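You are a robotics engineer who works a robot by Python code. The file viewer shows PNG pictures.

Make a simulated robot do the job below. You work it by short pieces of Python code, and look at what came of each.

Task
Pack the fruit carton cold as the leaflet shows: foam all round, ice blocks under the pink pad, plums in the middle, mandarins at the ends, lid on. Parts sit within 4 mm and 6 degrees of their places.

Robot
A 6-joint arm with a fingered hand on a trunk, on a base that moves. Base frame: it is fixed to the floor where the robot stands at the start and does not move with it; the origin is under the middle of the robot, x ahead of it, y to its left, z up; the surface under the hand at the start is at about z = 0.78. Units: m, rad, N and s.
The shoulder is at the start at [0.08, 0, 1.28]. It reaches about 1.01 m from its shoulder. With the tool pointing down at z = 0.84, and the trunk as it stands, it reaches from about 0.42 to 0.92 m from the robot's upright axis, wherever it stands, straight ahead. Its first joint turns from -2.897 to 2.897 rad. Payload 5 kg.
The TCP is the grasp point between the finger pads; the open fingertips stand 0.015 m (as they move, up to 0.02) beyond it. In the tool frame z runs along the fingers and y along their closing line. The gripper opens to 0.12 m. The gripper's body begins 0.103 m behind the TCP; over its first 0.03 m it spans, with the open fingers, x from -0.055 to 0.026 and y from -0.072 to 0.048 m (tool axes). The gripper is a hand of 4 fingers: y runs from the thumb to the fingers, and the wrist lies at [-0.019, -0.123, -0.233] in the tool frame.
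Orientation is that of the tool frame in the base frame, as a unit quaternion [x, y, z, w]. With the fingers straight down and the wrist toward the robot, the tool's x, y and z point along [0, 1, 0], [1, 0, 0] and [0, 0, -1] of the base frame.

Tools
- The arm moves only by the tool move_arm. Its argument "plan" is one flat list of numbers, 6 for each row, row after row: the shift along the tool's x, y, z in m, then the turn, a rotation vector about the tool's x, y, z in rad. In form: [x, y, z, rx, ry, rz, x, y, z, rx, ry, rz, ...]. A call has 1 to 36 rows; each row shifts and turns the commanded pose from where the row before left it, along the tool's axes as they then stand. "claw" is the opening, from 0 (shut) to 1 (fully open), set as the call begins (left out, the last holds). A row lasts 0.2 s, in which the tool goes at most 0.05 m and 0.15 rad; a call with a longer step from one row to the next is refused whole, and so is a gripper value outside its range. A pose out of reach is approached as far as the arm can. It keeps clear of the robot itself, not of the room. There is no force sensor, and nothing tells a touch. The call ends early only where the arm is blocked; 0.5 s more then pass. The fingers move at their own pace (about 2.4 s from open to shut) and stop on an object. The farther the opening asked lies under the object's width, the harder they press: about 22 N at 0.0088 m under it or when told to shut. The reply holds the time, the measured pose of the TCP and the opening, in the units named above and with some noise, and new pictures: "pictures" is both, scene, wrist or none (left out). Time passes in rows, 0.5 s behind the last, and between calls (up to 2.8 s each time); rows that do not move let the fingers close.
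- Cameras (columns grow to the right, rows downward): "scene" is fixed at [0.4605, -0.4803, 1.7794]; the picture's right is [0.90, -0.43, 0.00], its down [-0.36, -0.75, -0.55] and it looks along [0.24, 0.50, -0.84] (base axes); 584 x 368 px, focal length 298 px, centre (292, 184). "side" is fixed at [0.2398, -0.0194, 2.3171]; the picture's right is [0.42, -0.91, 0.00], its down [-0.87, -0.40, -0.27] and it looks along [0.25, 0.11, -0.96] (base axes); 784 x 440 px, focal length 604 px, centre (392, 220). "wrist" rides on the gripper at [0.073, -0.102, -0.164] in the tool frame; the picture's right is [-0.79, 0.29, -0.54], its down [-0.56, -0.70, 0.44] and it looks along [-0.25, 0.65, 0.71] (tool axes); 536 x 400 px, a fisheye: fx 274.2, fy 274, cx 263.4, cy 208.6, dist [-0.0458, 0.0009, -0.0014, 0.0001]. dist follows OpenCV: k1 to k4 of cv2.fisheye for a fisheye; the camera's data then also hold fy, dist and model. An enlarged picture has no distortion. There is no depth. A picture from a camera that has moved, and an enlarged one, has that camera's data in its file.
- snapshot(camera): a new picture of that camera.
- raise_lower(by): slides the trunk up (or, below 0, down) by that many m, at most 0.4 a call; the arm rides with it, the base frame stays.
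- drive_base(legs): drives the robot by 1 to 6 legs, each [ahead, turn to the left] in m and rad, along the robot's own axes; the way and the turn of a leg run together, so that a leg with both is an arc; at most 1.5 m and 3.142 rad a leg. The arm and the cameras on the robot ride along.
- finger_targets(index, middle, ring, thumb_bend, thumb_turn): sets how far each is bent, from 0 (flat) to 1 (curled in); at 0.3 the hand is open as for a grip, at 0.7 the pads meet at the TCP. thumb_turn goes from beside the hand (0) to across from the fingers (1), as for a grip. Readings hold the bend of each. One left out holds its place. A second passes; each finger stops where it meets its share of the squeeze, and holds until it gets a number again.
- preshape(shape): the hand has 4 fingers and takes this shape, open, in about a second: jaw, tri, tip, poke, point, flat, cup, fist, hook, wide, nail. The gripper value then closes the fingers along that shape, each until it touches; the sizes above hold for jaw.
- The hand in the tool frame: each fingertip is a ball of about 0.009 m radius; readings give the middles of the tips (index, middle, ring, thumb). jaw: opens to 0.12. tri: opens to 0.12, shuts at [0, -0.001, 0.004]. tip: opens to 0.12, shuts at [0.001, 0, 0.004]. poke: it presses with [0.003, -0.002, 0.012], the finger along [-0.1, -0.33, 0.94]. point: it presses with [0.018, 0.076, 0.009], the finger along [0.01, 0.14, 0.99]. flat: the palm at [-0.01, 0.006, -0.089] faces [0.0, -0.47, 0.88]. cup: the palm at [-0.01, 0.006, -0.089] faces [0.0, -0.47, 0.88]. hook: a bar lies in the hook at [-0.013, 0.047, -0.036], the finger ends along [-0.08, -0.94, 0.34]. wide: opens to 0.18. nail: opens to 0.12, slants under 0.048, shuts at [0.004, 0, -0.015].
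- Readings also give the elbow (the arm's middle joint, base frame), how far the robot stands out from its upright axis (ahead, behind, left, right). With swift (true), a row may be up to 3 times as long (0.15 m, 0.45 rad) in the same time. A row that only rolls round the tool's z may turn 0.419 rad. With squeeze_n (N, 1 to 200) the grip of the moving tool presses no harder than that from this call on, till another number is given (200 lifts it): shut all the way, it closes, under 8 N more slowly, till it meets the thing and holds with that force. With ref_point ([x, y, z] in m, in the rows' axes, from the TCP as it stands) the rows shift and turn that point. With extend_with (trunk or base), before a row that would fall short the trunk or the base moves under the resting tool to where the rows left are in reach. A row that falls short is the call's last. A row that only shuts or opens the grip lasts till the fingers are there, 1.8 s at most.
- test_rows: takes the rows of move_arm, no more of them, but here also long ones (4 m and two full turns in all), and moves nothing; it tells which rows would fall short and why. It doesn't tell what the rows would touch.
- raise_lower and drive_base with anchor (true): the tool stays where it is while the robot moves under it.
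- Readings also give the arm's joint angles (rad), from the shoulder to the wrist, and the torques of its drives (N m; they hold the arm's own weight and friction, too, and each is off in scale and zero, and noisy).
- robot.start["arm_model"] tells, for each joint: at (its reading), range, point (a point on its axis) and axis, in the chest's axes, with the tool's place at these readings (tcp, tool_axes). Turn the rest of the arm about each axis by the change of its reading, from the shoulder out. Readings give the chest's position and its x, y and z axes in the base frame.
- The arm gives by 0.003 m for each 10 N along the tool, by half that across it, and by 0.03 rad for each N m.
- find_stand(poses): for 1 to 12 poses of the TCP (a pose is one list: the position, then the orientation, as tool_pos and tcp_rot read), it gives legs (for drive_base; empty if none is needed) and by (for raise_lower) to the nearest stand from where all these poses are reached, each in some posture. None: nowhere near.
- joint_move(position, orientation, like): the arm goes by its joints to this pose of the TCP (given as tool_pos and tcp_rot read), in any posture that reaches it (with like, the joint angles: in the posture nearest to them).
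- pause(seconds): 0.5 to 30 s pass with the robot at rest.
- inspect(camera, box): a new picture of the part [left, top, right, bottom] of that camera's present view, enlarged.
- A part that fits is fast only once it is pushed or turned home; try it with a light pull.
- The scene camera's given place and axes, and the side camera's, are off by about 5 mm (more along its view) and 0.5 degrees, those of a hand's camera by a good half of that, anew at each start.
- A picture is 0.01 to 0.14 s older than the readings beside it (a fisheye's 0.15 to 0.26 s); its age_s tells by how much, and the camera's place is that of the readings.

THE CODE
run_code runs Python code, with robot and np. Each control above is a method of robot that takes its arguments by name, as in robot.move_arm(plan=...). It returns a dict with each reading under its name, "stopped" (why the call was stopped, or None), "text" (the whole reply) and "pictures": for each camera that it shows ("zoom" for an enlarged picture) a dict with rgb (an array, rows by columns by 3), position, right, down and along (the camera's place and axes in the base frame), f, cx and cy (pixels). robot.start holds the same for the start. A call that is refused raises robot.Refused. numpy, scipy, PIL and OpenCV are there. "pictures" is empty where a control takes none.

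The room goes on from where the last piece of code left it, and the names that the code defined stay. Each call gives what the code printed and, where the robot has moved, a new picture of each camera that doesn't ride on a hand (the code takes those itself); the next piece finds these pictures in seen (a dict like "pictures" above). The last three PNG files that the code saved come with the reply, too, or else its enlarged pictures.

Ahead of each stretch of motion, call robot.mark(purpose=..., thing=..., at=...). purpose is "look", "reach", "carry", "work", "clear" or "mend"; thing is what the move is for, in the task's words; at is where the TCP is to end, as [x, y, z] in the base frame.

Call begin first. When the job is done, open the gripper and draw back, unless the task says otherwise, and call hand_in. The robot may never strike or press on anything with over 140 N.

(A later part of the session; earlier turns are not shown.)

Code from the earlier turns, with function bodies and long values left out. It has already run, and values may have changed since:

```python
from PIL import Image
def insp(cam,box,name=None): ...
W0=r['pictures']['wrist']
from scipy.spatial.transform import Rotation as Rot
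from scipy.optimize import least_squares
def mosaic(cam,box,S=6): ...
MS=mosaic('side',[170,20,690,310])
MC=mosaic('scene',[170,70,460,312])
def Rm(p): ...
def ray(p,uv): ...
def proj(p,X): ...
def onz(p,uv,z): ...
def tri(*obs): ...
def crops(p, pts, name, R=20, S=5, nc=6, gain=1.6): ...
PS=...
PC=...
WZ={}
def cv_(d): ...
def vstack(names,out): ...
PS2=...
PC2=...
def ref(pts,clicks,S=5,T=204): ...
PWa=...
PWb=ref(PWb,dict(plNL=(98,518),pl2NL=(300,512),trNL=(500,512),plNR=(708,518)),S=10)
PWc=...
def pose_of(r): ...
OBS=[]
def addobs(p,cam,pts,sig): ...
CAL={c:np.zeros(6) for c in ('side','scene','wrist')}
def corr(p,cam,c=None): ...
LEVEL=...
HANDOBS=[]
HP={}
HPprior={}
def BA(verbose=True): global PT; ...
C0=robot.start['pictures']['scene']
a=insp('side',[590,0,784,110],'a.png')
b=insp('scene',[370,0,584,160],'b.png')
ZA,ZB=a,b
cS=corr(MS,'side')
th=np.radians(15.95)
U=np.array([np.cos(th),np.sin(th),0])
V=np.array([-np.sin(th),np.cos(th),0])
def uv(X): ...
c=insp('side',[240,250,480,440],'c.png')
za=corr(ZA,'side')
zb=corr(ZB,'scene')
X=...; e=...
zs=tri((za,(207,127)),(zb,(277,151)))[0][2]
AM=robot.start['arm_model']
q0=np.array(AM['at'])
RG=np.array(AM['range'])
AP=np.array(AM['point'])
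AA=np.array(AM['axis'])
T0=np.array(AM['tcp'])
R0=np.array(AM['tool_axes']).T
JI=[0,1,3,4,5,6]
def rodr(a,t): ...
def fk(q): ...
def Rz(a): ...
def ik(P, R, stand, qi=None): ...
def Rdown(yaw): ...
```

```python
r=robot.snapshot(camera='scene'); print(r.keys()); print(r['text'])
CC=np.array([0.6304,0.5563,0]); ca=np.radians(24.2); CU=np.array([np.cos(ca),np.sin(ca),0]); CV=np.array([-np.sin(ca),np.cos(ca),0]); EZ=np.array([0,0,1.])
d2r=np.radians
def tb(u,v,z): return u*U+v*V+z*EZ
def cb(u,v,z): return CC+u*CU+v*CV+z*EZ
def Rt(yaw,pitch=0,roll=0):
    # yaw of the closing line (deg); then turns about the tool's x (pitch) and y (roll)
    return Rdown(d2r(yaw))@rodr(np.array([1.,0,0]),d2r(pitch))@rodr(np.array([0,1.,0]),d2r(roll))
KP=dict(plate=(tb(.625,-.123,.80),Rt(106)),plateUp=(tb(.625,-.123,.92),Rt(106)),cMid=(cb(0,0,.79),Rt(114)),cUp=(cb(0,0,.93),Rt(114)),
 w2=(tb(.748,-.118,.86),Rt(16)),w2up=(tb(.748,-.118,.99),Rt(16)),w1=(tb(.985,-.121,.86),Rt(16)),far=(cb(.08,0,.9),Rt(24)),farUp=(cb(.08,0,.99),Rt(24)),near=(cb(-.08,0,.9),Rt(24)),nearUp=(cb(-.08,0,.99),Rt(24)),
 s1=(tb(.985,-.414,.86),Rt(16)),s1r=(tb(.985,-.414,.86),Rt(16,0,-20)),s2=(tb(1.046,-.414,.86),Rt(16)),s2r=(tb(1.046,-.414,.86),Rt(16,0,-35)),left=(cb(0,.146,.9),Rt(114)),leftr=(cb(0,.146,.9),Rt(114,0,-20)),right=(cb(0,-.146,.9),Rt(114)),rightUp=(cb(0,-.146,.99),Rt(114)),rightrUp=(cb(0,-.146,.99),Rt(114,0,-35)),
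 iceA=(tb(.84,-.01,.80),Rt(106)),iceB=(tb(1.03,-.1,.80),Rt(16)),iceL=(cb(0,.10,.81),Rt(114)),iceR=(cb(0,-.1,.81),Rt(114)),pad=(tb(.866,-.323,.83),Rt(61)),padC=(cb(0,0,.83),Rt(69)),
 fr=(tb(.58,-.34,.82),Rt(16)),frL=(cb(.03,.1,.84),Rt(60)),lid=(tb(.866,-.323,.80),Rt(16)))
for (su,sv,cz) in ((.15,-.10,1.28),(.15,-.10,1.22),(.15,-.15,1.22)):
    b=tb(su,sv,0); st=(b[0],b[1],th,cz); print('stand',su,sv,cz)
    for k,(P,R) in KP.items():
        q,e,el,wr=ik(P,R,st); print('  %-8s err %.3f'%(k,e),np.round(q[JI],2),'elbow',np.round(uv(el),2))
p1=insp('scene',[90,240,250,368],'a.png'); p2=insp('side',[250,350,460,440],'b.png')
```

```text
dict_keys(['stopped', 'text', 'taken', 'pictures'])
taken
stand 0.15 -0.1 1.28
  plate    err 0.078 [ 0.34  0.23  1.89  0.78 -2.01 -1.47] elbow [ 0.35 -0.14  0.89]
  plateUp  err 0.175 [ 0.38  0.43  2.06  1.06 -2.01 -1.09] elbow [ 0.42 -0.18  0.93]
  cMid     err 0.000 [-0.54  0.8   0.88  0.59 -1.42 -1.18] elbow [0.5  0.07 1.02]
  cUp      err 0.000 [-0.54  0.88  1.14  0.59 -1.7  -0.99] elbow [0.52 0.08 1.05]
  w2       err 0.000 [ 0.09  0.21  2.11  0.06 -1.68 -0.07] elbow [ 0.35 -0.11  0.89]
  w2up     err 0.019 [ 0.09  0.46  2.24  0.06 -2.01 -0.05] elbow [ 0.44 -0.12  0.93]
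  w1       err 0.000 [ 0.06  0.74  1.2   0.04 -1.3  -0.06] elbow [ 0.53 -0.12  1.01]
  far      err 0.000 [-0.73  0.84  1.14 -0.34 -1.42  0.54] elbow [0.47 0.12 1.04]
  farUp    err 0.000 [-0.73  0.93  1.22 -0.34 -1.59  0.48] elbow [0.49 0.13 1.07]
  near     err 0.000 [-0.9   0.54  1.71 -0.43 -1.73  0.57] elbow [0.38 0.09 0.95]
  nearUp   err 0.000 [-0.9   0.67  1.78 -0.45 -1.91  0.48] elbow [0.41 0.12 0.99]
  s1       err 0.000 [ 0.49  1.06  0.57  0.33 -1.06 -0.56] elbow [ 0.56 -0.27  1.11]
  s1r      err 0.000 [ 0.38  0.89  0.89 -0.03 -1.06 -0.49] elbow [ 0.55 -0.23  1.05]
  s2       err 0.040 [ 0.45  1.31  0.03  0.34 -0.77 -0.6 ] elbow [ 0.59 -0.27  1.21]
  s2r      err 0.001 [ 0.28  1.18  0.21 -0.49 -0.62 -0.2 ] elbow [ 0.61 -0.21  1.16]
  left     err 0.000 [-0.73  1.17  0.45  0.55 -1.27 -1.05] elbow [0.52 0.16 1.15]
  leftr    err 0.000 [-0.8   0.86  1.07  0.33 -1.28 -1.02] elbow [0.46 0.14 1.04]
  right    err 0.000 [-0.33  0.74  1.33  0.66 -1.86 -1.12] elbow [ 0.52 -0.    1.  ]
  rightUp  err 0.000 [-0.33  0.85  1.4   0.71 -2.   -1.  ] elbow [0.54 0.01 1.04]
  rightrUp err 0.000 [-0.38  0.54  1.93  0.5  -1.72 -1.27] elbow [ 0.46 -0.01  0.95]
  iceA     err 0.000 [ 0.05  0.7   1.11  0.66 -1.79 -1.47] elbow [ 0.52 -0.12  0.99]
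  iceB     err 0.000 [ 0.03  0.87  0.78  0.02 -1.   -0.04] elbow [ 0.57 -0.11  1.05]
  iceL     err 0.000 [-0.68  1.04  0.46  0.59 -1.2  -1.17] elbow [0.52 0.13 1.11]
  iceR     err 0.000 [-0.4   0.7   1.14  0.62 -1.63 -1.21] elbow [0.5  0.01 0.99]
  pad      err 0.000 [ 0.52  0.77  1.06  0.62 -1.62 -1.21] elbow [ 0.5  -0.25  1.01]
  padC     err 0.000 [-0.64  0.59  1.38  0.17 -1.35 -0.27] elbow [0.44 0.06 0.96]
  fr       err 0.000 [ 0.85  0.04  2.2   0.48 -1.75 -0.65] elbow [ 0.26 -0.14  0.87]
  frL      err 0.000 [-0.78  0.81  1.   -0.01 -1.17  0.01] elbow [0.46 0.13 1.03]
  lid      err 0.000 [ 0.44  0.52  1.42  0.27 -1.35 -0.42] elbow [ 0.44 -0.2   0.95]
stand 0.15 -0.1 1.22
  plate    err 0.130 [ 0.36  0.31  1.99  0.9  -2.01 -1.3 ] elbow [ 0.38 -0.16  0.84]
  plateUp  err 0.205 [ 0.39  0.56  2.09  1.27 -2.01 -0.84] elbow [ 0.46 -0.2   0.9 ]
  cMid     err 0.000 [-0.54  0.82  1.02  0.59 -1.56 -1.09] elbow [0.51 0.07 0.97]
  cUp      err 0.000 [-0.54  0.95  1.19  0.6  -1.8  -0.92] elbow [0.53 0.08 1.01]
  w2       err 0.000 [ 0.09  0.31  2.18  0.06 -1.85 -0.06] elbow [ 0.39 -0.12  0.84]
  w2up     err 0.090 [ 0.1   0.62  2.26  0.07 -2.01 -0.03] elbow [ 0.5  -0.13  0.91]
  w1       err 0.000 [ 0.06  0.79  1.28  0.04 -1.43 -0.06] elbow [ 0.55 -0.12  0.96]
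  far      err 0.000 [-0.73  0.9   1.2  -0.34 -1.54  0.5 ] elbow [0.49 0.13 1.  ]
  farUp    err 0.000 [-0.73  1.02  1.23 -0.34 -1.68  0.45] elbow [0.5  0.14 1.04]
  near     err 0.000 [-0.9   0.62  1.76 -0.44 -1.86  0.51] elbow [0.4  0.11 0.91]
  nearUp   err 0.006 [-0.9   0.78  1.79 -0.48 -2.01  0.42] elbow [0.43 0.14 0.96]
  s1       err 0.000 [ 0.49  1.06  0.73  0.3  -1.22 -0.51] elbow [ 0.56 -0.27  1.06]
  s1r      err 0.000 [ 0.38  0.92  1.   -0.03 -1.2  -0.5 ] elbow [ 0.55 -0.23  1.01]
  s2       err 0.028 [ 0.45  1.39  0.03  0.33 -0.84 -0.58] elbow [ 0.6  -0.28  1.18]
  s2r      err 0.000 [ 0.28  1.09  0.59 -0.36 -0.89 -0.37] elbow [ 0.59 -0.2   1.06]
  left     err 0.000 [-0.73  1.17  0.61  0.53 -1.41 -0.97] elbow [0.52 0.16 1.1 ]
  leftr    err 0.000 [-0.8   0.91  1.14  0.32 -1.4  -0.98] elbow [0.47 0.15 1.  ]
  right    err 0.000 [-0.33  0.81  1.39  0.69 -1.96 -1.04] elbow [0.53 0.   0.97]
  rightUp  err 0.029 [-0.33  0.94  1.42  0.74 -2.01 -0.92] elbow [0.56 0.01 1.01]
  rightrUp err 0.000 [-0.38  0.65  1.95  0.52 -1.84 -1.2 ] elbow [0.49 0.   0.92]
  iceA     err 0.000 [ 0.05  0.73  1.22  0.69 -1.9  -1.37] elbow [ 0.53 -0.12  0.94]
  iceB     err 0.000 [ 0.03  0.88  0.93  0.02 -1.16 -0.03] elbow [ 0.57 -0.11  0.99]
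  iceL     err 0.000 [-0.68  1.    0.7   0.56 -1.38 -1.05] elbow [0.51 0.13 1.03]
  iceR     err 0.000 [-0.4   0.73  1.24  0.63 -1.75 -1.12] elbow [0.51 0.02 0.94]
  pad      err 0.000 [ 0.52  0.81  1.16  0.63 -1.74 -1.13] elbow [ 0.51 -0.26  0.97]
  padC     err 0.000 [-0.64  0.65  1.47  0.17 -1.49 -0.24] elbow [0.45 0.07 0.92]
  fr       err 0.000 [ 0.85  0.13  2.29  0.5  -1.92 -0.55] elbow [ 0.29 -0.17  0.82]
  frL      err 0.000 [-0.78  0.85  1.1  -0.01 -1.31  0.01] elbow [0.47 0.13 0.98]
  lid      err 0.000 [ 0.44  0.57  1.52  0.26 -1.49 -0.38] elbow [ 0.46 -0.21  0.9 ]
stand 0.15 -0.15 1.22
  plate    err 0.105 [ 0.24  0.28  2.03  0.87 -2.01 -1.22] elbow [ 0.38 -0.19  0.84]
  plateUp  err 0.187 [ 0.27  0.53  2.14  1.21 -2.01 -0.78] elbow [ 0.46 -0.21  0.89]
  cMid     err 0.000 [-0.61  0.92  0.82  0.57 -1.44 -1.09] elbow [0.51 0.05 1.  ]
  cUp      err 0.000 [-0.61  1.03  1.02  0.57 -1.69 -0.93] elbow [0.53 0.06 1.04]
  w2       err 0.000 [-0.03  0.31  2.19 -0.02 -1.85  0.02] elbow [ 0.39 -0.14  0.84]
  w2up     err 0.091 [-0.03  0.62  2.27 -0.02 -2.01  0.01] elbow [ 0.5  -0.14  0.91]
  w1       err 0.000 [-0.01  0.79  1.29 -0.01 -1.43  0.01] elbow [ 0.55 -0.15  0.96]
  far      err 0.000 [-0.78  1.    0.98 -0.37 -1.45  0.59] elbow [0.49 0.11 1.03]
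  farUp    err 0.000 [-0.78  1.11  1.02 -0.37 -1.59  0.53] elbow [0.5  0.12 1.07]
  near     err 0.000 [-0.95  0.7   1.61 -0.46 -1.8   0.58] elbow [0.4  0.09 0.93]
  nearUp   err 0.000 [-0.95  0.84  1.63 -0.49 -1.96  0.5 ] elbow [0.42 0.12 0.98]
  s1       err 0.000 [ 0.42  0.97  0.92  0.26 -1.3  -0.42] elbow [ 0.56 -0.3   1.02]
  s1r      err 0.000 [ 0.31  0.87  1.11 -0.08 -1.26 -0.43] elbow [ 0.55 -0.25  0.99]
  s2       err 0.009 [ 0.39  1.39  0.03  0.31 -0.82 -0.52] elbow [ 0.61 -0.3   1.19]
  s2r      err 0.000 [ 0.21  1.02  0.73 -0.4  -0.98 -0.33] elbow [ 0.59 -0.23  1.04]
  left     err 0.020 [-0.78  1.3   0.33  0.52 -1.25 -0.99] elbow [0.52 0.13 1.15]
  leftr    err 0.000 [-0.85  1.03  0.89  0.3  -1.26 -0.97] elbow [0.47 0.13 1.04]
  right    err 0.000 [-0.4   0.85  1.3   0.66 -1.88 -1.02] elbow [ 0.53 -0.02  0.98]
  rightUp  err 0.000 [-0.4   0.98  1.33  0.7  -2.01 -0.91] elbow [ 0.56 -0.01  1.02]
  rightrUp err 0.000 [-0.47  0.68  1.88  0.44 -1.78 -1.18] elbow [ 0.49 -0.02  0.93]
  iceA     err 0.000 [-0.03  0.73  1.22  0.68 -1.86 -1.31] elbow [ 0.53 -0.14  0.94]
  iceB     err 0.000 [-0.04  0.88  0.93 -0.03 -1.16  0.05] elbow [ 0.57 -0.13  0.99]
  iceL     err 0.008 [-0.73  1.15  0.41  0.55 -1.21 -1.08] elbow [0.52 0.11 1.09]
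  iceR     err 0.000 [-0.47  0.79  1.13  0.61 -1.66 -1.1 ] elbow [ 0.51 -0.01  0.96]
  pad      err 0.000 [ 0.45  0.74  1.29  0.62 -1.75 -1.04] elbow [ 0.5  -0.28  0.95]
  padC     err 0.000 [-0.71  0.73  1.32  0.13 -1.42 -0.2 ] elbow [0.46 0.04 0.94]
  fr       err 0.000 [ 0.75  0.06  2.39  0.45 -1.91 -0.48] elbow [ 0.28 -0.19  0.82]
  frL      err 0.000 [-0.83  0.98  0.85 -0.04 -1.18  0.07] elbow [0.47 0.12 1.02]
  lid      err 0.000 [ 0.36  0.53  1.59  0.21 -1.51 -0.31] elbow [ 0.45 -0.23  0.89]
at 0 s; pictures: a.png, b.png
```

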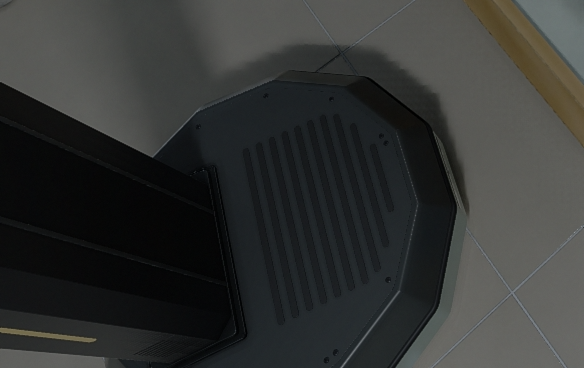

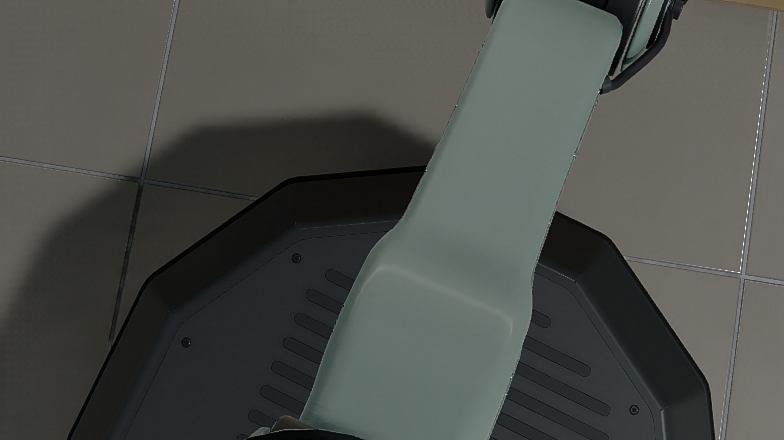

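```python
def feas(P,R,sxy,hs=np.arange(1.10,1.56,0.02)):
    ok=[]
    for cz in hs:
        q,e,el,wr=ik(P,R,(sxy[0],sxy[1],sxy[2],cz))
        if e<1e-4 and q[3]>0.3 and q[5]>-1.97: ok.append(cz)
    return (round(ok[0],2),round(ok[-1],2)) if ok else None
print('start stand')
for yaw in (106,-74):
  for roll in (0,10,20):
    rr=-roll if yaw>0 else roll
    print(yaw,rr,[feas(tb(.625,-.123,z),Rt(yaw,0,rr),(0,0,0)) for z in (.8,.92)])
for su,sv in ((.15,-.10),(.14,-.12)):
  b=tb(su,sv,0); sx=(b[0],b[1],th); print('stand',su,sv)
  for yaw in (106,-74):
    for roll in (0,10,20):
      rr=-roll if yaw>0 else roll
      print(yaw,rr,[feas(tb(.625,-.123,z),Rt(yaw,0,rr),sx) for z in (.8,.92)],[feas(cb(0,0,z),Rt(yaw+8,0,rr),sx) for z in (.79,.92)])
  for k,(P,R) in KP.items(): print('  ',k,feas(P,R,sx),end=';')
  print()
```

```text
start stand
106 0 [(np.float64(1.32), np.float64(1.46)), (np.float64(1.44), np.float64(1.54))]
106 -10 [(np.float64(1.28), np.float64(1.5)), (np.float64(1.4), np.float64(1.54))]
106 -20 [(np.float64(1.24), np.float64(1.54)), (np.float64(1.36), np.float64(1.54))]
-74 0 [(np.float64(1.28), np.float64(1.54)), (np.float64(1.4), np.float64(1.54))]
-74 10 [(np.float64(1.22), np.float64(1.54)), (np.float64(1.34), np.float64(1.54))]
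-74 20 [(np.float64(1.16), np.float64(1.54)), (np.float64(1.28), np.float64(1.54))]
stand 0.15 -0.1
106 0 [(np.float64(1.4), np.float64(1.54)), (np.float64(1.52), np.float64(1.54))] [(np.float64(1.1), np.float64(1.36)), (np.float64(1.1), np.float64(1.5))]
106 -10 [(np.float64(1.34), np.float64(1.54)), (np.float64(1.46), np.float64(1.54))] [(np.float64(1.1), np.float64(1.42)), (np.float64(1.1), np.float64(1.54))]
106 -20 [(np.float64(1.3), np.float64(1.54)), (np.float64(1.42), np.float64(1.54))] [(np.float64(1.1), np.float64(1.48)), (np.float64(1.1), np.float64(1.54))]
-74 0 [(np.float64(1.38), np.float64(1.54)), (np.float64(1.5), np.float64(1.54))] [None, None]
-74 10 [(np.float64(1.32), np.float64(1.54)), (np.float64(1.44), np.float64(1.54))] [(np.float64(1.16), np.float64(1.18)), (np.float64(1.28), np.float64(1.3))]
-74 20 [(np.float64(1.26), np.float64(1.54)), (np.float64(1.38), np.float64(1.54))] [(np.float64(1.16), np.float64(1.24)), (np.float64(1.3), np.float64(1.38))]
   plate (np.float64(1.4), np.float64(1.54));   plateUp (np.float64(1.52), np.float64(1.54));   cMid (np.float64(1.1), np.float64(1.36));   cUp (np.float64(1.1), np.float64(1.5));   w2 (np.float64(1.18), np.float64(1.54));   w2up (np.float64(1.32), np.float64(1.54));   w1 (np.float64(1.1), np.float64(1.48));   far (np.float64(1.1), np.float64(1.48));   farUp (np.float64(1.1), np.float64(1.54));   near (np.float64(1.18), np.float64(1.54));   nearUp (np.float64(1.26), np.float64(1.54));   s1 (np.float64(1.1), np.float64(1.32));   s1r (np.float64(1.1), np.float64(1.4));   s2 None;   s2r (np.float64(1.1), np.float64(1.26));   left (np.float64(1.1), np.float64(1.3));   leftr (np.float64(1.1), np.float64(1.46));   right (np.float64(1.22), np.float64(1.54));   rightUp (np.float64(1.32), np.float64(1.54));   rightrUp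 (np.float64(1.16), np.float64(1.54));   iceA (np.float64(1.2), np.float64(1.42));   iceB (np.float64(1.1), np.float64(1.34));   iceL (np.float64(1.1), np.float64(1.28));   iceR (np.float64(1.1), np.float64(1.44));   pad (np.float64(1.1), np.float64(1.42));   padC (np.float64(1.1), np.float64(1.52));   fr (np.float64(1.22), np.float64(1.54));   frL (np.float64(1.1), np.float64(1.42));   lid (np.float64(1.1), np.float64(1.52));
stand 0.14 -0.12
106 0 [(np.float64(1.38), np.float64(1.54)), (np.float64(1.5), np.float64(1.54))] [(np.float64(1.1), np.float64(1.32)), (np.float64(1.1), np.float64(1.46))]
106 -10 [(np.float64(1.34), np.float64(1.54)), (np.float64(1.46), np.float64(1.54))] [(np.float64(1.1), np.float64(1.4)), (np.float64(1.1), np.float64(1.52))]
106 -20 [(np.float64(1.28), np.float64(1.54)), (np.float64(1.4), np.float64(1.54))] [(np.float64(1.1), np.float64(1.44)), (np.float64(1.1), np.float64(1.54))]
-74 0 [(np.float64(1.4), np.float64(1.54)), (np.float64(1.52), np.float64(1.54))] [None, None]
-74 10 [(np.float64(1.34), np.float64(1.54)), (np.float64(1.46), np.float64(1.54))] [None, None]
-74 20 [(np.float64(1.28), np.float64(1.54)), (np.float64(1.4), np.float64(1.54))] [(np.float64(1.12), np.float64(1.18)), (np.float64(1.24), np.float64(1.3))]
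   plate (np.float64(1.38), np.float64(1.54));   plateUp (np.float64(1.5), np.float64(1.54));   cMid (np.float64(1.1), np.float64(1.32));   cUp (np.float64(1.1), np.float64(1.46));   w2 (np.float64(1.18), np.float64(1.54));   w2up (np.float64(1.32), np.float64(1.54));   w1 (np.float64(1.1), np.float64(1.48));   far (np.float64(1.1), np.float64(1.44));   farUp (np.float64(1.1), np.float64(1.54));   near (np.float64(1.14), np.float64(1.54));   nearUp (np.float64(1.24), np.float64(1.54));   s1 (np.float64(1.1), np.float64(1.32));   s1r (np.float64(1.1), np.float64(1.38));   s2 None;   s2r (np.float64(1.1), np.float64(1.24));   left None;   leftr (np.float64(1.1), np.float64(1.42));   right (np.float64(1.18), np.float64(1.52));   rightUp (np.float64(1.28), np.float64(1.54));   rightrUp (np.float64(1.12), np.float64(1.54));   iceA (np.float64(1.16), np.float64(1.42));   iceB (np.float64(1.1), np.float64(1.32));   iceL (np.float64(1.1), np.float64(1.22));   iceR (np.float64(1.1), np.float64(1.42));   pad (np.float64(1.1), np.float64(1.44));   padC (np.float64(1.1), np.float64(1.5));   fr (np.float64(1.2), np.float64(1.54));   frL (np.float64(1.1), np.float64(1.38));   lid (np.float64(1.1), np.float64(1.52));
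at 0 s; pictures: none, as the robot has not moved
```

```python
a=insp('scene',[150,150,350,368],'a.png'); b=insp('side',[100,230,340,400],'b.png'); RA,RB=corr(a,'scene'),corr(b,'side')
P1=corr(p1,'scene'); P2=corr(p2,'side')
for n,(s_,c_) in dict(scr=((296,258),(332,99)),scr2=((185,342),(266,95)),scr3=((634,410),(388,279))).items(): print(n,tri((P2,s_),(P1,c_)))
print(tri((P2,(290,178)),(P1,(365,76))),tri((P2,(146,278)),(P1,(288,70))),tri((P2,(612,233)),(P1,(455,203))))
```

```text
scr (array([0.154 , 0.1706, 0.2412]), [0.5, 0.5])
scr2 (array([0.0499, 0.227 , 0.2443]), [0.4, 0.4])
scr3 (array([ 0.164 , -0.153 ,  0.2459]), [0.5, 0.5])
(array([0.211 , 0.2117, 0.1837]), [2.5, 2.5]) (array([0.0768, 0.2945, 0.1634]), [1.1, 1.1]) (array([ 0.2917, -0.0764,  0.191 ]), [1.4, 1.4])
at 0 s; pictures: a.png, b.png
```

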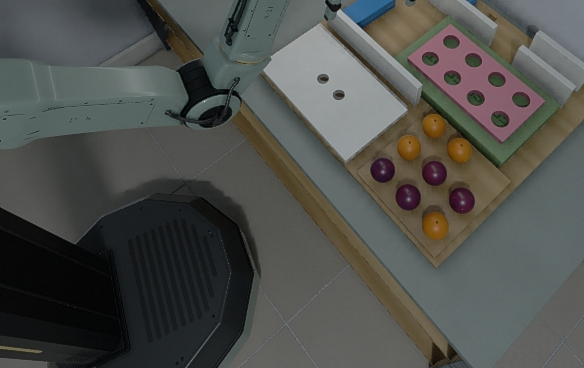

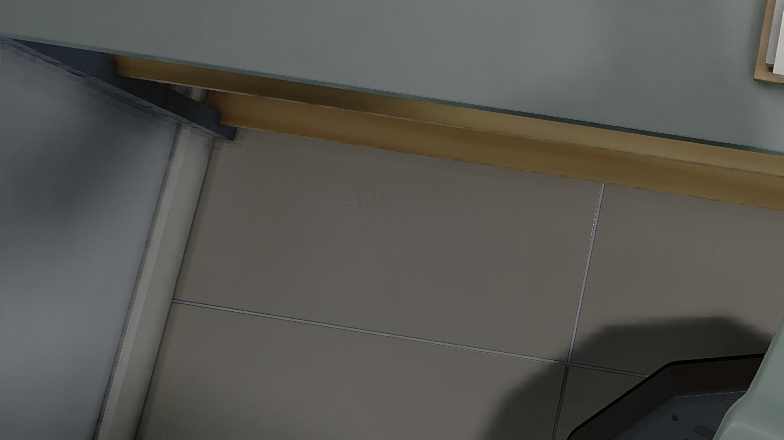

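```python
def line_uz(pa,ua,pb,ub):
    o1,d1=ray(pa,ua); o2,d2=ray(pb,ub)
    A=np.array([[d1@U,-d2@U],[d1[2],-d2[2]]]); t=np.linalg.solve(A,[(o2-o1)@U,(o2-o1)[2]]); return uv(o1+t[0]*d1)
print('low rail',line_uz(RB,(400,155),RA,(330,238)),line_uz(RB,(400,155),RA,(330,245)))
Image.fromarray(a['rgb']).resize((1752,1104),Image.LANCZOS).save('a.png')
from scipy.spatial.transform import Slerp
from scipy.ndimage import gaussian_filter1d
ST={'last':robot.start}
LOG=[]
def rd(r,show=True):
    ST['last']=r; P,R=pose_of(r); LOG.append({k:v for k,v in r.items() if k not in('pictures','text')})
    if show:
        y=R[:,1]; print('t=%.1f'%r['clock'],'stopped',r['stopped'],'pos',P,'yaw %.2f'%np.degrees(np.arctan2(y[1],y[0])),'z',R[:,2],'w',r['gripper_width'])
    return r
def stand_of(r):
    c=r['chest position']; x=r['chest axes'][0]; return (c[0],c[1],np.arctan2(x[1],x[0]),c[2])
CMD={'P':np.array([0.7134,0.0484,1.072]),'R':Rdown(0)}
def path(wps,vmax=0.2,wmax=0.65,blend=0.03,acc=0.35,vend=None,dend=0.03,start=None):
    # wps: list of (P,R); gives the pose of each row, on a rounded path with eased speed
    P0,R0_=start if start is not None else (CMD['P'],CMD['R'])
    Ps=[P0]+[np.array(w[0],float) for w in wps]; Rs=[R0_]+[w[1] for w in wps]
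    k=vmax/wmax
    L=[max(np.linalg.norm(Ps[i+1]-Ps[i]),k*Rot.from_matrix(Rs[i].T@Rs[i+1]).magnitude(),1e-5) for i in range(len(wps))]
    s=np.concatenate([[0],np.cumsum(L)]); n=max(int(s[-1]/0.0005),20); ss=np.linspace(0,s[-1],n+1); ds=ss[1]
    Q=Rot.from_matrix(np.array(Rs)).as_quat()
    for i in range(1,len(Q)):
        if Q[i]@Q[i-1]<0: Q[i]*=-1
    X=np.column_stack([np.interp(ss,s,np.array(Ps)[:,j]) for j in range(3)])
    Qd=Slerp(s,Rot.from_quat(Q))(np.clip(ss,0,s[-1])).as_quat()
    for i in range(1,len(Qd)):
        if Qd[i]@Qd[i-1]<0: Qd[i]*=-1
    Y=np.column_stack([X,Qd])
    if len(wps)>1 and blend>0:
        m=min(int(blend/ds),n-1); ker=np.ones(2*m+1)/(2*m+1)
        Yp=np.vstack([2*Y[0]-Y[m:0:-1],Y,2*Y[-1]-Y[-2:-m-2:-1]])
        Y=np.column_stack([np.convolve(Yp[:,j],ker,'valid') for j in range(7)])
    X=Y[:,:3]; RR=Rot.from_quat(Y[:,3:])
    dl=np.maximum(np.maximum(np.linalg.norm(np.diff(X,axis=0),axis=1),k*(RR[:-1].inv()*RR[1:]).magnitude()),1e-9)
    l=np.concatenate([[0],np.cumsum(dl)]); lm=(l[1:]+l[:-1])/2
    v=np.minimum(vmax,np.minimum(np.sqrt(2*acc*lm),np.sqrt(2*acc*(l[-1]-lm))))
    if vend: v=np.minimum(v,np.sqrt(vend**2+2*acc*np.maximum(l[-1]-dend-lm,0)))
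    t=np.concatenate([[0],np.cumsum(dl/v)]); N=max(int(np.ceil(t[-1]/0.2)),1)
    fi=np.interp(np.linspace(0,t[-1],N+1)[1:],t,np.arange(n+1))
    Yr=np.column_stack([np.interp(fi,np.arange(n+1),Y[:,j]) for j in range(7)])
    out=[(y[:3],Rot.from_quat(y[3:]).as_matrix()) for y in Yr]; out[-1]=(Ps[-1],Rs[-1])
    return out
def rows_of(poses,start=None):
    P,R=start if start is not None else (CMD['P'],CMD['R']); rows=[]
    for p,r in poses:
        rows+=list(R.T@(p-P))+list(Rot.from_matrix(R.T@r).as_rotvec()); P,R=p,r
    return [float(x) for x in rows]
def check(poses,st=None,q=None):
    st=st or stand_of(ST['last']); q=np.array(ST['last']['joint angles']) if q is None else q; E=[];Qs=[];EL=[]
    for p,r in poses:
        q,e,el,wr=ik(p,r,st,q); E.append(e); Qs.append(q.copy()); EL.append(el)
    Qs=np.array(Qs); print('rows',len(poses),'max err %.4f'%max(E),'min elbow bend %.2f'%Qs[:,3].min(),'min j6 %.2f'%Qs[:,5].min(),'elbow z min %.2f'%min(e[2] for e in EL),'max dq %.2f'%(np.abs(np.diff(Qs,axis=0)).max() if len(Qs)>1 else 0))
    return max(E)<2e-4 and Qs[:,5].min()>-2.0
def run(poses,claw=None,squeeze=None,pictures=None,show=True):
    kw={}
    if claw is not None: kw['claw']=float(claw)
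    if squeeze is not None: kw['squeeze_n']=squeeze
    for i in range(0,len(poses),36):
        ch=poses[i:i+36]
        if pictures and i+36>=len(poses): kw['pictures']=pictures
        r=rd(robot.move_arm(plan=rows_of(ch),**kw),show); CMD['P'],CMD['R']=ch[-1]
        P,R=pose_of(r)
        if show: print('   off cmd mm',np.round(1000*(P-CMD['P']),1),'deg',np.round(np.degrees(Rot.from_matrix(R@CMD['R'].T).as_rotvec()),2))
        if r['stopped']: print(r['text']); break
    return r
def mark(purpose,thing,at): robot.mark(purpose=purpose,thing=thing,at=[float(x) for x in at])
HC=(PT['h1']+PT['h2'])/2; print(HC,uv(HC))
A1=(np.array([HC[0],HC[1],0.93]),Rt(35,0,-4))
ps=path([A1]); check(ps); print(robot.test_rows(plan=rows_of(ps))['text'])
for z in (.90,.93):
  for yaw in (20,35,50): print(z,yaw,feas(np.array([HC[0],HC[1],z]),Rt(yaw,0,-4),(0.17,-0.022,-0.26)),feas(np.array([HC[0],HC[1],z]),Rt(yaw,0,-4),(0,0,0)))
```

```text
low rail [ 0.6612  1.0348 -1.3607] [0.4699 0.5452 0.247 ]
[0.6348 0.0536 0.8132] [ 0.6251 -0.1229  0.8132]
rows 8 max err 0.0000 min elbow bend 1.87 min j6 -2.01 elbow z min 0.93 max dq 0.10
every row is in reach
fingertips at the last pose, as now bent (base frame): [[0.686, 0.099, 0.926], [0.699, 0.082, 0.927], [0.711, 0.064, 0.933], [0.578, 0.014, 0.928]]
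0.9 20 (np.float64(1.28), np.float64(1.54)) (np.float64(1.2), np.float64(1.54))
0.9 35 (np.float64(1.28), np.float64(1.54)) (np.float64(1.22), np.float64(1.54))
0.9 50 (np.float64(1.3), np.float64(1.54)) (np.float64(1.22), np.float64(1.54))
0.93 20 (np.float64(1.3), np.float64(1.54)) (np.float64(1.24), np.float64(1.54))
0.93 35 (np.float64(1.3), np.float64(1.54)) (np.float64(1.24), np.float64(1.54))
0.93 50 (np.float64(1.32), np.float64(1.54)) (np.float64(1.26), np.float64(1.54))
at 0 s; pictures: scene, side, a.png
```

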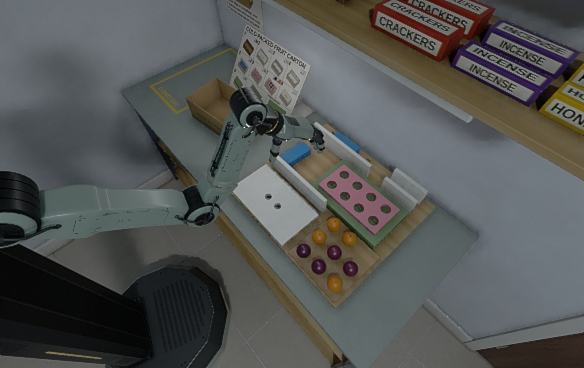

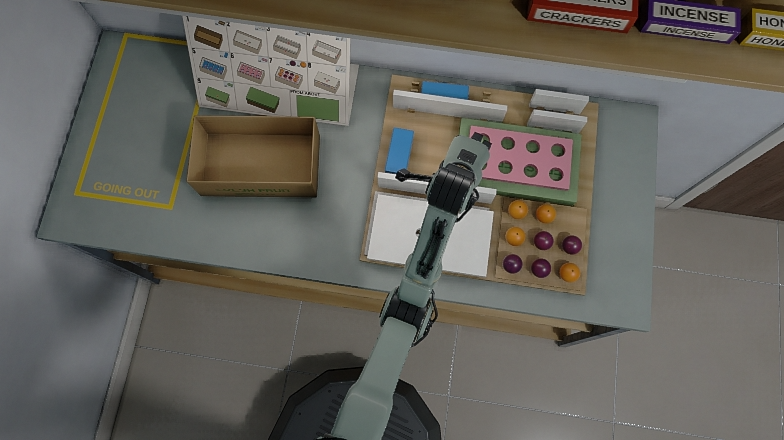

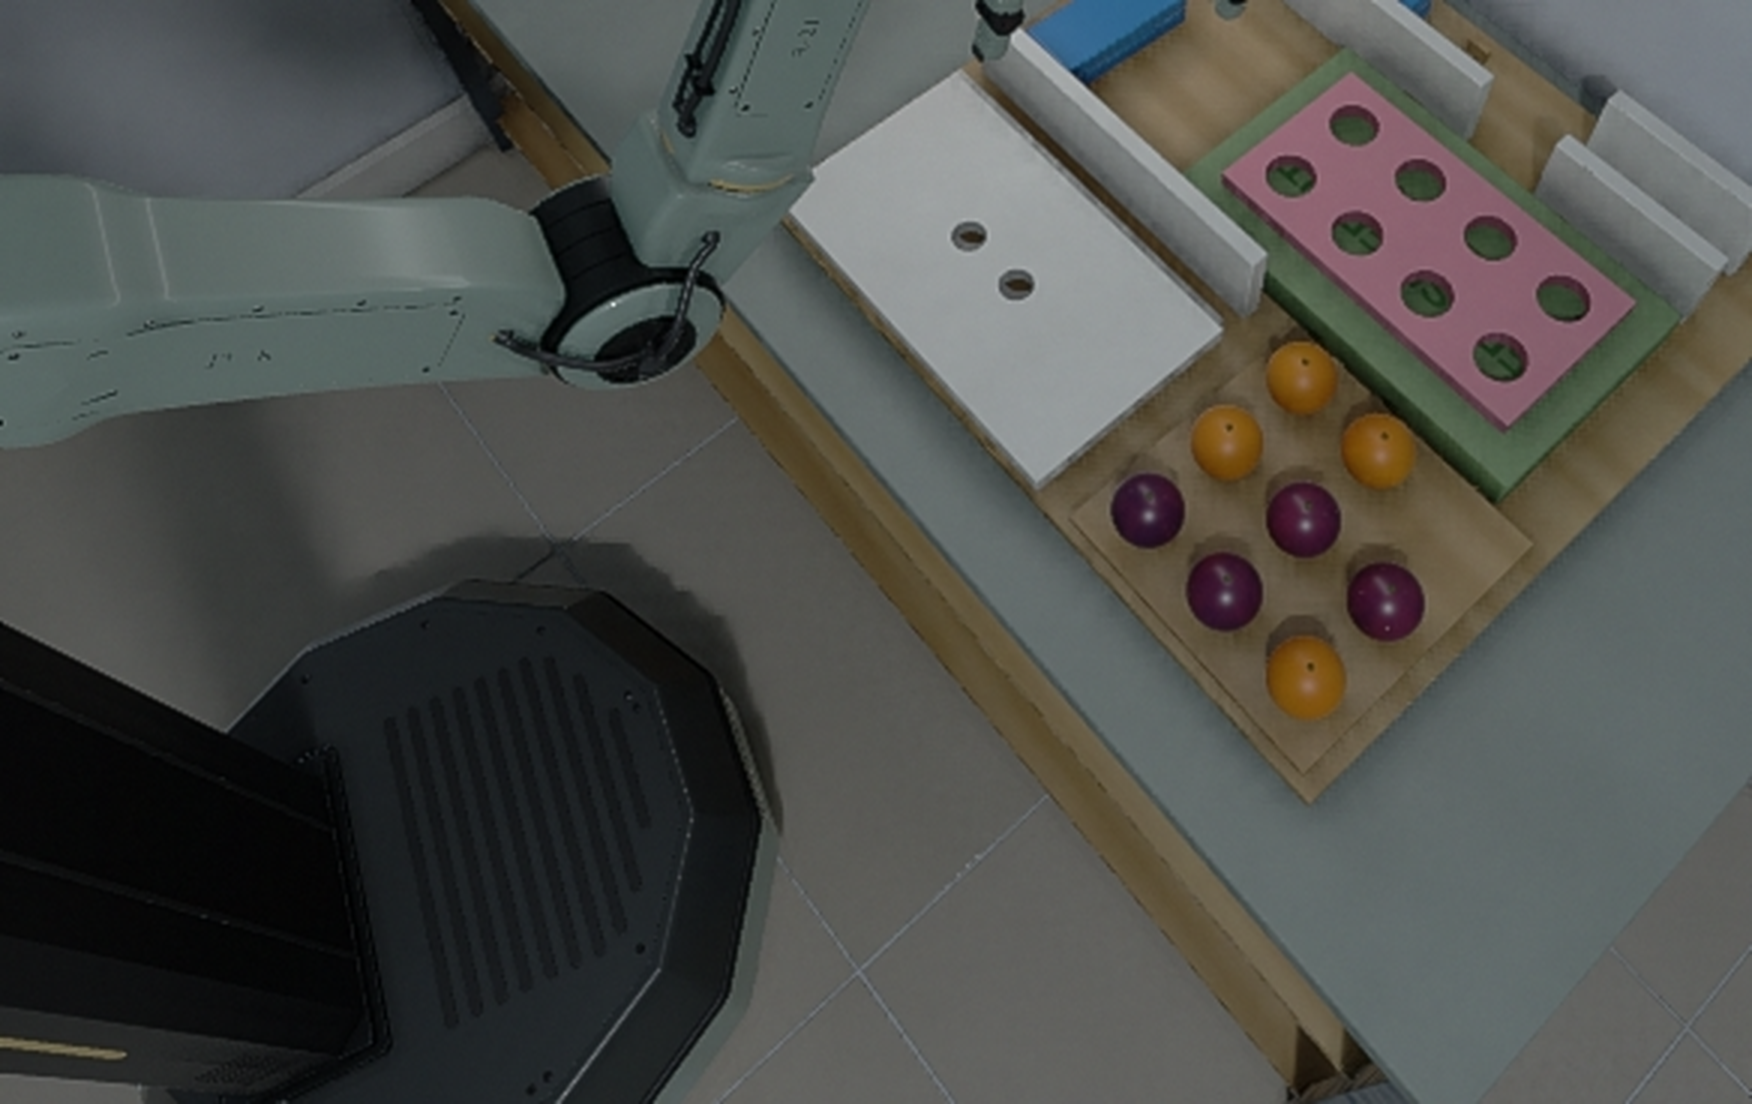

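```python
print('low rail',line_uz(RB,(400,155),RA,(350,265)),line_uz(RB,(400,155),RA,(800/3,495/3)))
for z in (0.05,0.1,0.15):
    print(z,[np.round(onz(RA,(x/3,y/3),z)[:2],3) for x,y in ((778,830),(745,1005),(722,682),(690,1085),(440,590),(300,650))])
# leg geometry
def arc(a,t): return np.array([a*np.sinc(t/np.pi),a*(1-np.cos(t))/t if t else 0,t])
for a,t in ((0.155,-0.2),(0.16,-0.25),(0.15,-0.3)):
    b=arc(a,t); sh=np.array([b[0]+.08*np.cos(t),b[1]+.08*np.sin(t),0]); print(a,t,b,uv(np.array([b[0],b[1],0])),uv(sh),feas(*KP['s2r'],b),feas(tb(1.046,-.414,.86),Rt(16,0,-42),b),feas(*KP['left'],b),feas(*KP['leftr'],b),feas(*KP['iceB'],b))
```

```text
low rail [ 0.5583  0.7714 -0.4956] [ 0.5067  0.6394 -0.0622]
0.05 [array([ 0.289, -0.066]), array([ 0.206, -0.207]), array([0.283, 0.107]), array([ 0.136, -0.25 ]), array([0.021, 0.347]), array([-0.137,  0.347])]
0.1 [array([ 0.294, -0.078]), array([ 0.213, -0.215]), array([0.288, 0.09 ]), array([ 0.145, -0.256]), array([0.034, 0.323]), array([-0.12 ,  0.323])]
0.15 [array([ 0.299, -0.09 ]), array([ 0.221, -0.223]), array([0.294, 0.073]), array([ 0.154, -0.263]), array([0.047, 0.3  ]), array([-0.102,  0.299])]
0.155 -0.2 [ 0.154  -0.0154 -0.2   ] [ 0.1438 -0.0572  0.    ] [ 0.2148 -0.094   0.    ] (np.float64(1.1), np.float64(1.2)) (np.float64(1.1), np.float64(1.2)) (np.float64(1.1), np.float64(1.26)) (np.float64(1.1), np.float64(1.46)) (np.float64(1.1), np.float64(1.32))
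0.16 -0.25 [ 0.1583 -0.0199 -0.25  ] [ 0.1468 -0.0626  0.    ] [ 0.2159 -0.103   0.    ] (np.float64(1.1), np.float64(1.22)) (np.float64(1.1), np.float64(1.22)) (np.float64(1.1), np.float64(1.22)) (np.float64(1.1), np.float64(1.44)) (np.float64(1.1), np.float64(1.32))
0.15 -0.3 [ 0.1478 -0.0223 -0.3   ] [ 0.1359 -0.0621  0.    ] [ 0.2029 -0.1058  0.    ] (np.float64(1.1), np.float64(1.14)) (np.float64(1.1), np.float64(1.16)) None (np.float64(1.1), np.float64(1.42)) (np.float64(1.1), np.float64(1.28))
at 0 s; pictures: none, as the robot has not moved
```

```python
mark('reach','foam floor plate',A1[0])
r=rd(robot.preshape(shape='tip')); print(r['fingertips'],r['bend'])
r=run(path([A1]),claw=0.0366/0.12,pictures='wrist'); print(r['text'])
W1=r['pictures']['wrist']; Image.fromarray(W1['rgb']).resize((1072,800),Image.LANCZOS).save('a.png')
```

```text
t=0.9 stopped None pos [0.7133 0.0484 1.072 ] yaw 0.00 z [ 0.0028  0.     -1.    ] w 0.1158
[[-0.0002, 0.0637, 0.0052], [-0.0127, -0.0043, -0.0501], [-0.0336, -0.0088, -0.0629], [0.0002, -0.0714, 0.0021]] [0.32, 0.9, 0.94, 0.3, 0.97]
t=3.0 stopped None pos [0.6333 0.0526 0.9289] yaw 35.28 z [ 0.0448 -0.0614 -0.9971] w 0.0338
   off cmd mm [-1.5 -1.  -1.1] deg [-0.26 -0.26  0.28]
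clock: 3.0
tool_pos: [0.6333, 0.0526, 0.9289]
tcp_rot: [0.459, 0.887, -0.017, 0.034]
gripper_width: 0.0338
shape: tip
bend: [0.63, 0.94, 0.96, 0.59, 1.0]
fingertips: [[0.0012, 0.0199, 0.004], [-0.0116, -0.0053, -0.0566], [-0.0337, -0.0081, -0.0669], [-0.0002, -0.0241, 0.003]]
joint angles: [0.044, 0.435, 0.0, 2.012, 0.342, -1.859, -0.485]
joint torques: [0.52, 15.19, -1.6, 7.43, 0.73, 0.74, 0.18]
elbow: [0.2864, -0.0095, 0.9293]
joints allow a turn about the tool's z of: [1.571, -0.524]
trunk travel left (down, up): [-0.559, 0.281]
robot x, y, heading: [-0.0033, 0.0021, -0.0]
stands out: [0.695, 0.296, 0.338, 0.338]
chest position: [0.0004, -0.0001, 1.2795]
chest axes: [[1.0, 0.0, 0.0], [0.0, 1.0, 0.0001], [0.0, -0.0001, 1.0]]
at 3 s; pictures: scene, side, a.png
```

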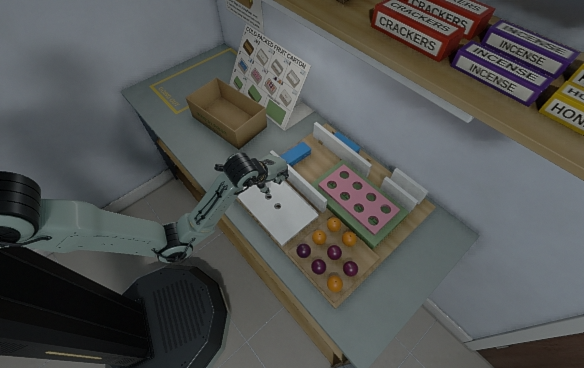

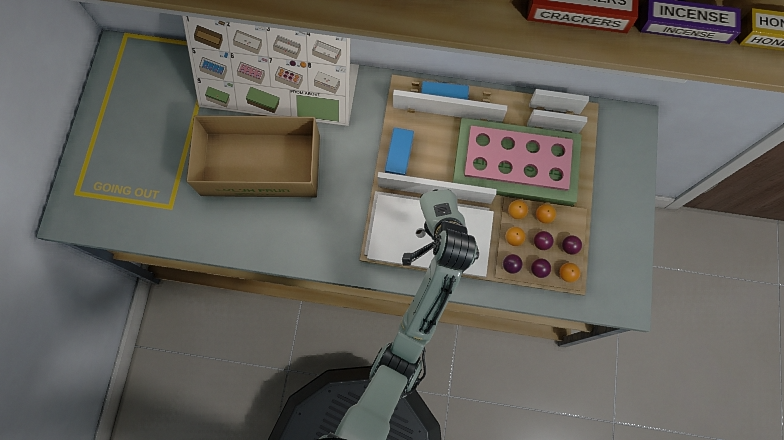

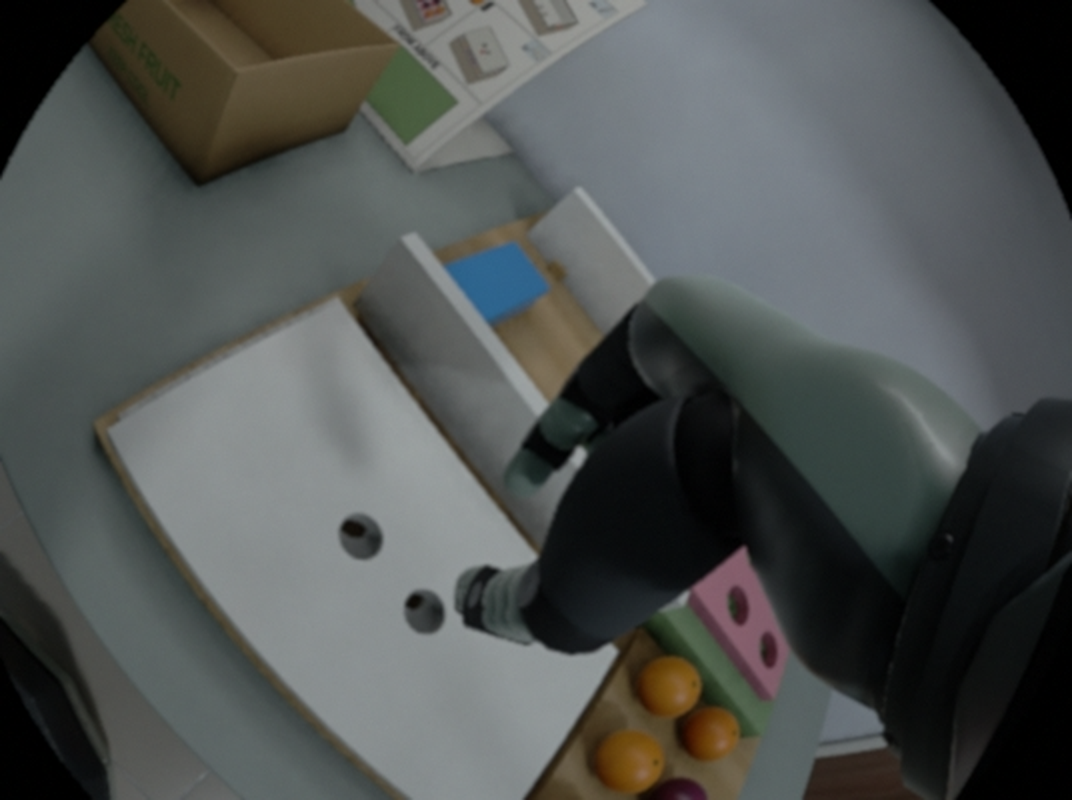

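```python
def wpose(p): return np.array(p['position']),Rm(p)
for i in range(3):
    w=robot.snapshot(camera='wrist')['pictures']['wrist']; print(w['position'],w['right'],w['along'])
print(W1['position'],W1['right'],W1['along'])
P,R=pose_of(ST['last']); print('cam in tool',R.T@(W1['position']-P),(Rm(W1)@R))
P,R=pose_of(robot.start); print('cam in tool',R.T@(W0['position']-P),(Rm(W0)@R))
MS1=mosaic('side',[360,70,620,289]); MC1=mosaic('scene',[180,70,370,250])
Image.fromarray(MS1['rgb']).save('a.png'); Image.fromarray(MC1['rgb']).save('b.png')
```

```text
[0.5016 0.0639 1.0879] [ 0.6665 -0.4425  0.6   ] [ 0.7094  0.129  -0.6929]
[0.5016 0.0639 1.0879] [ 0.6665 -0.4425  0.6   ] [ 0.7094  0.129  -0.6929]
[0.5016 0.0639 1.0879] [ 0.6665 -0.4425  0.6   ] [ 0.7094  0.129  -0.6929]
[0.5016 0.0639 1.0879] [ 0.6665 -0.4425  0.6   ] [ 0.7094  0.129  -0.6929]
cam in tool [ 0.073  -0.1008 -0.1651] [[-0.7896  0.2891 -0.5412]
 [-0.5601 -0.7001  0.443 ]
 [-0.2508  0.6529  0.7147]]
cam in tool [ 0.0731 -0.1008 -0.1641] [[-0.7895  0.2871 -0.5425]
 [-0.5598 -0.6992  0.4447]
 [-0.2516  0.6547  0.7127]]
at 3 s; pictures: a.png, b.png
```

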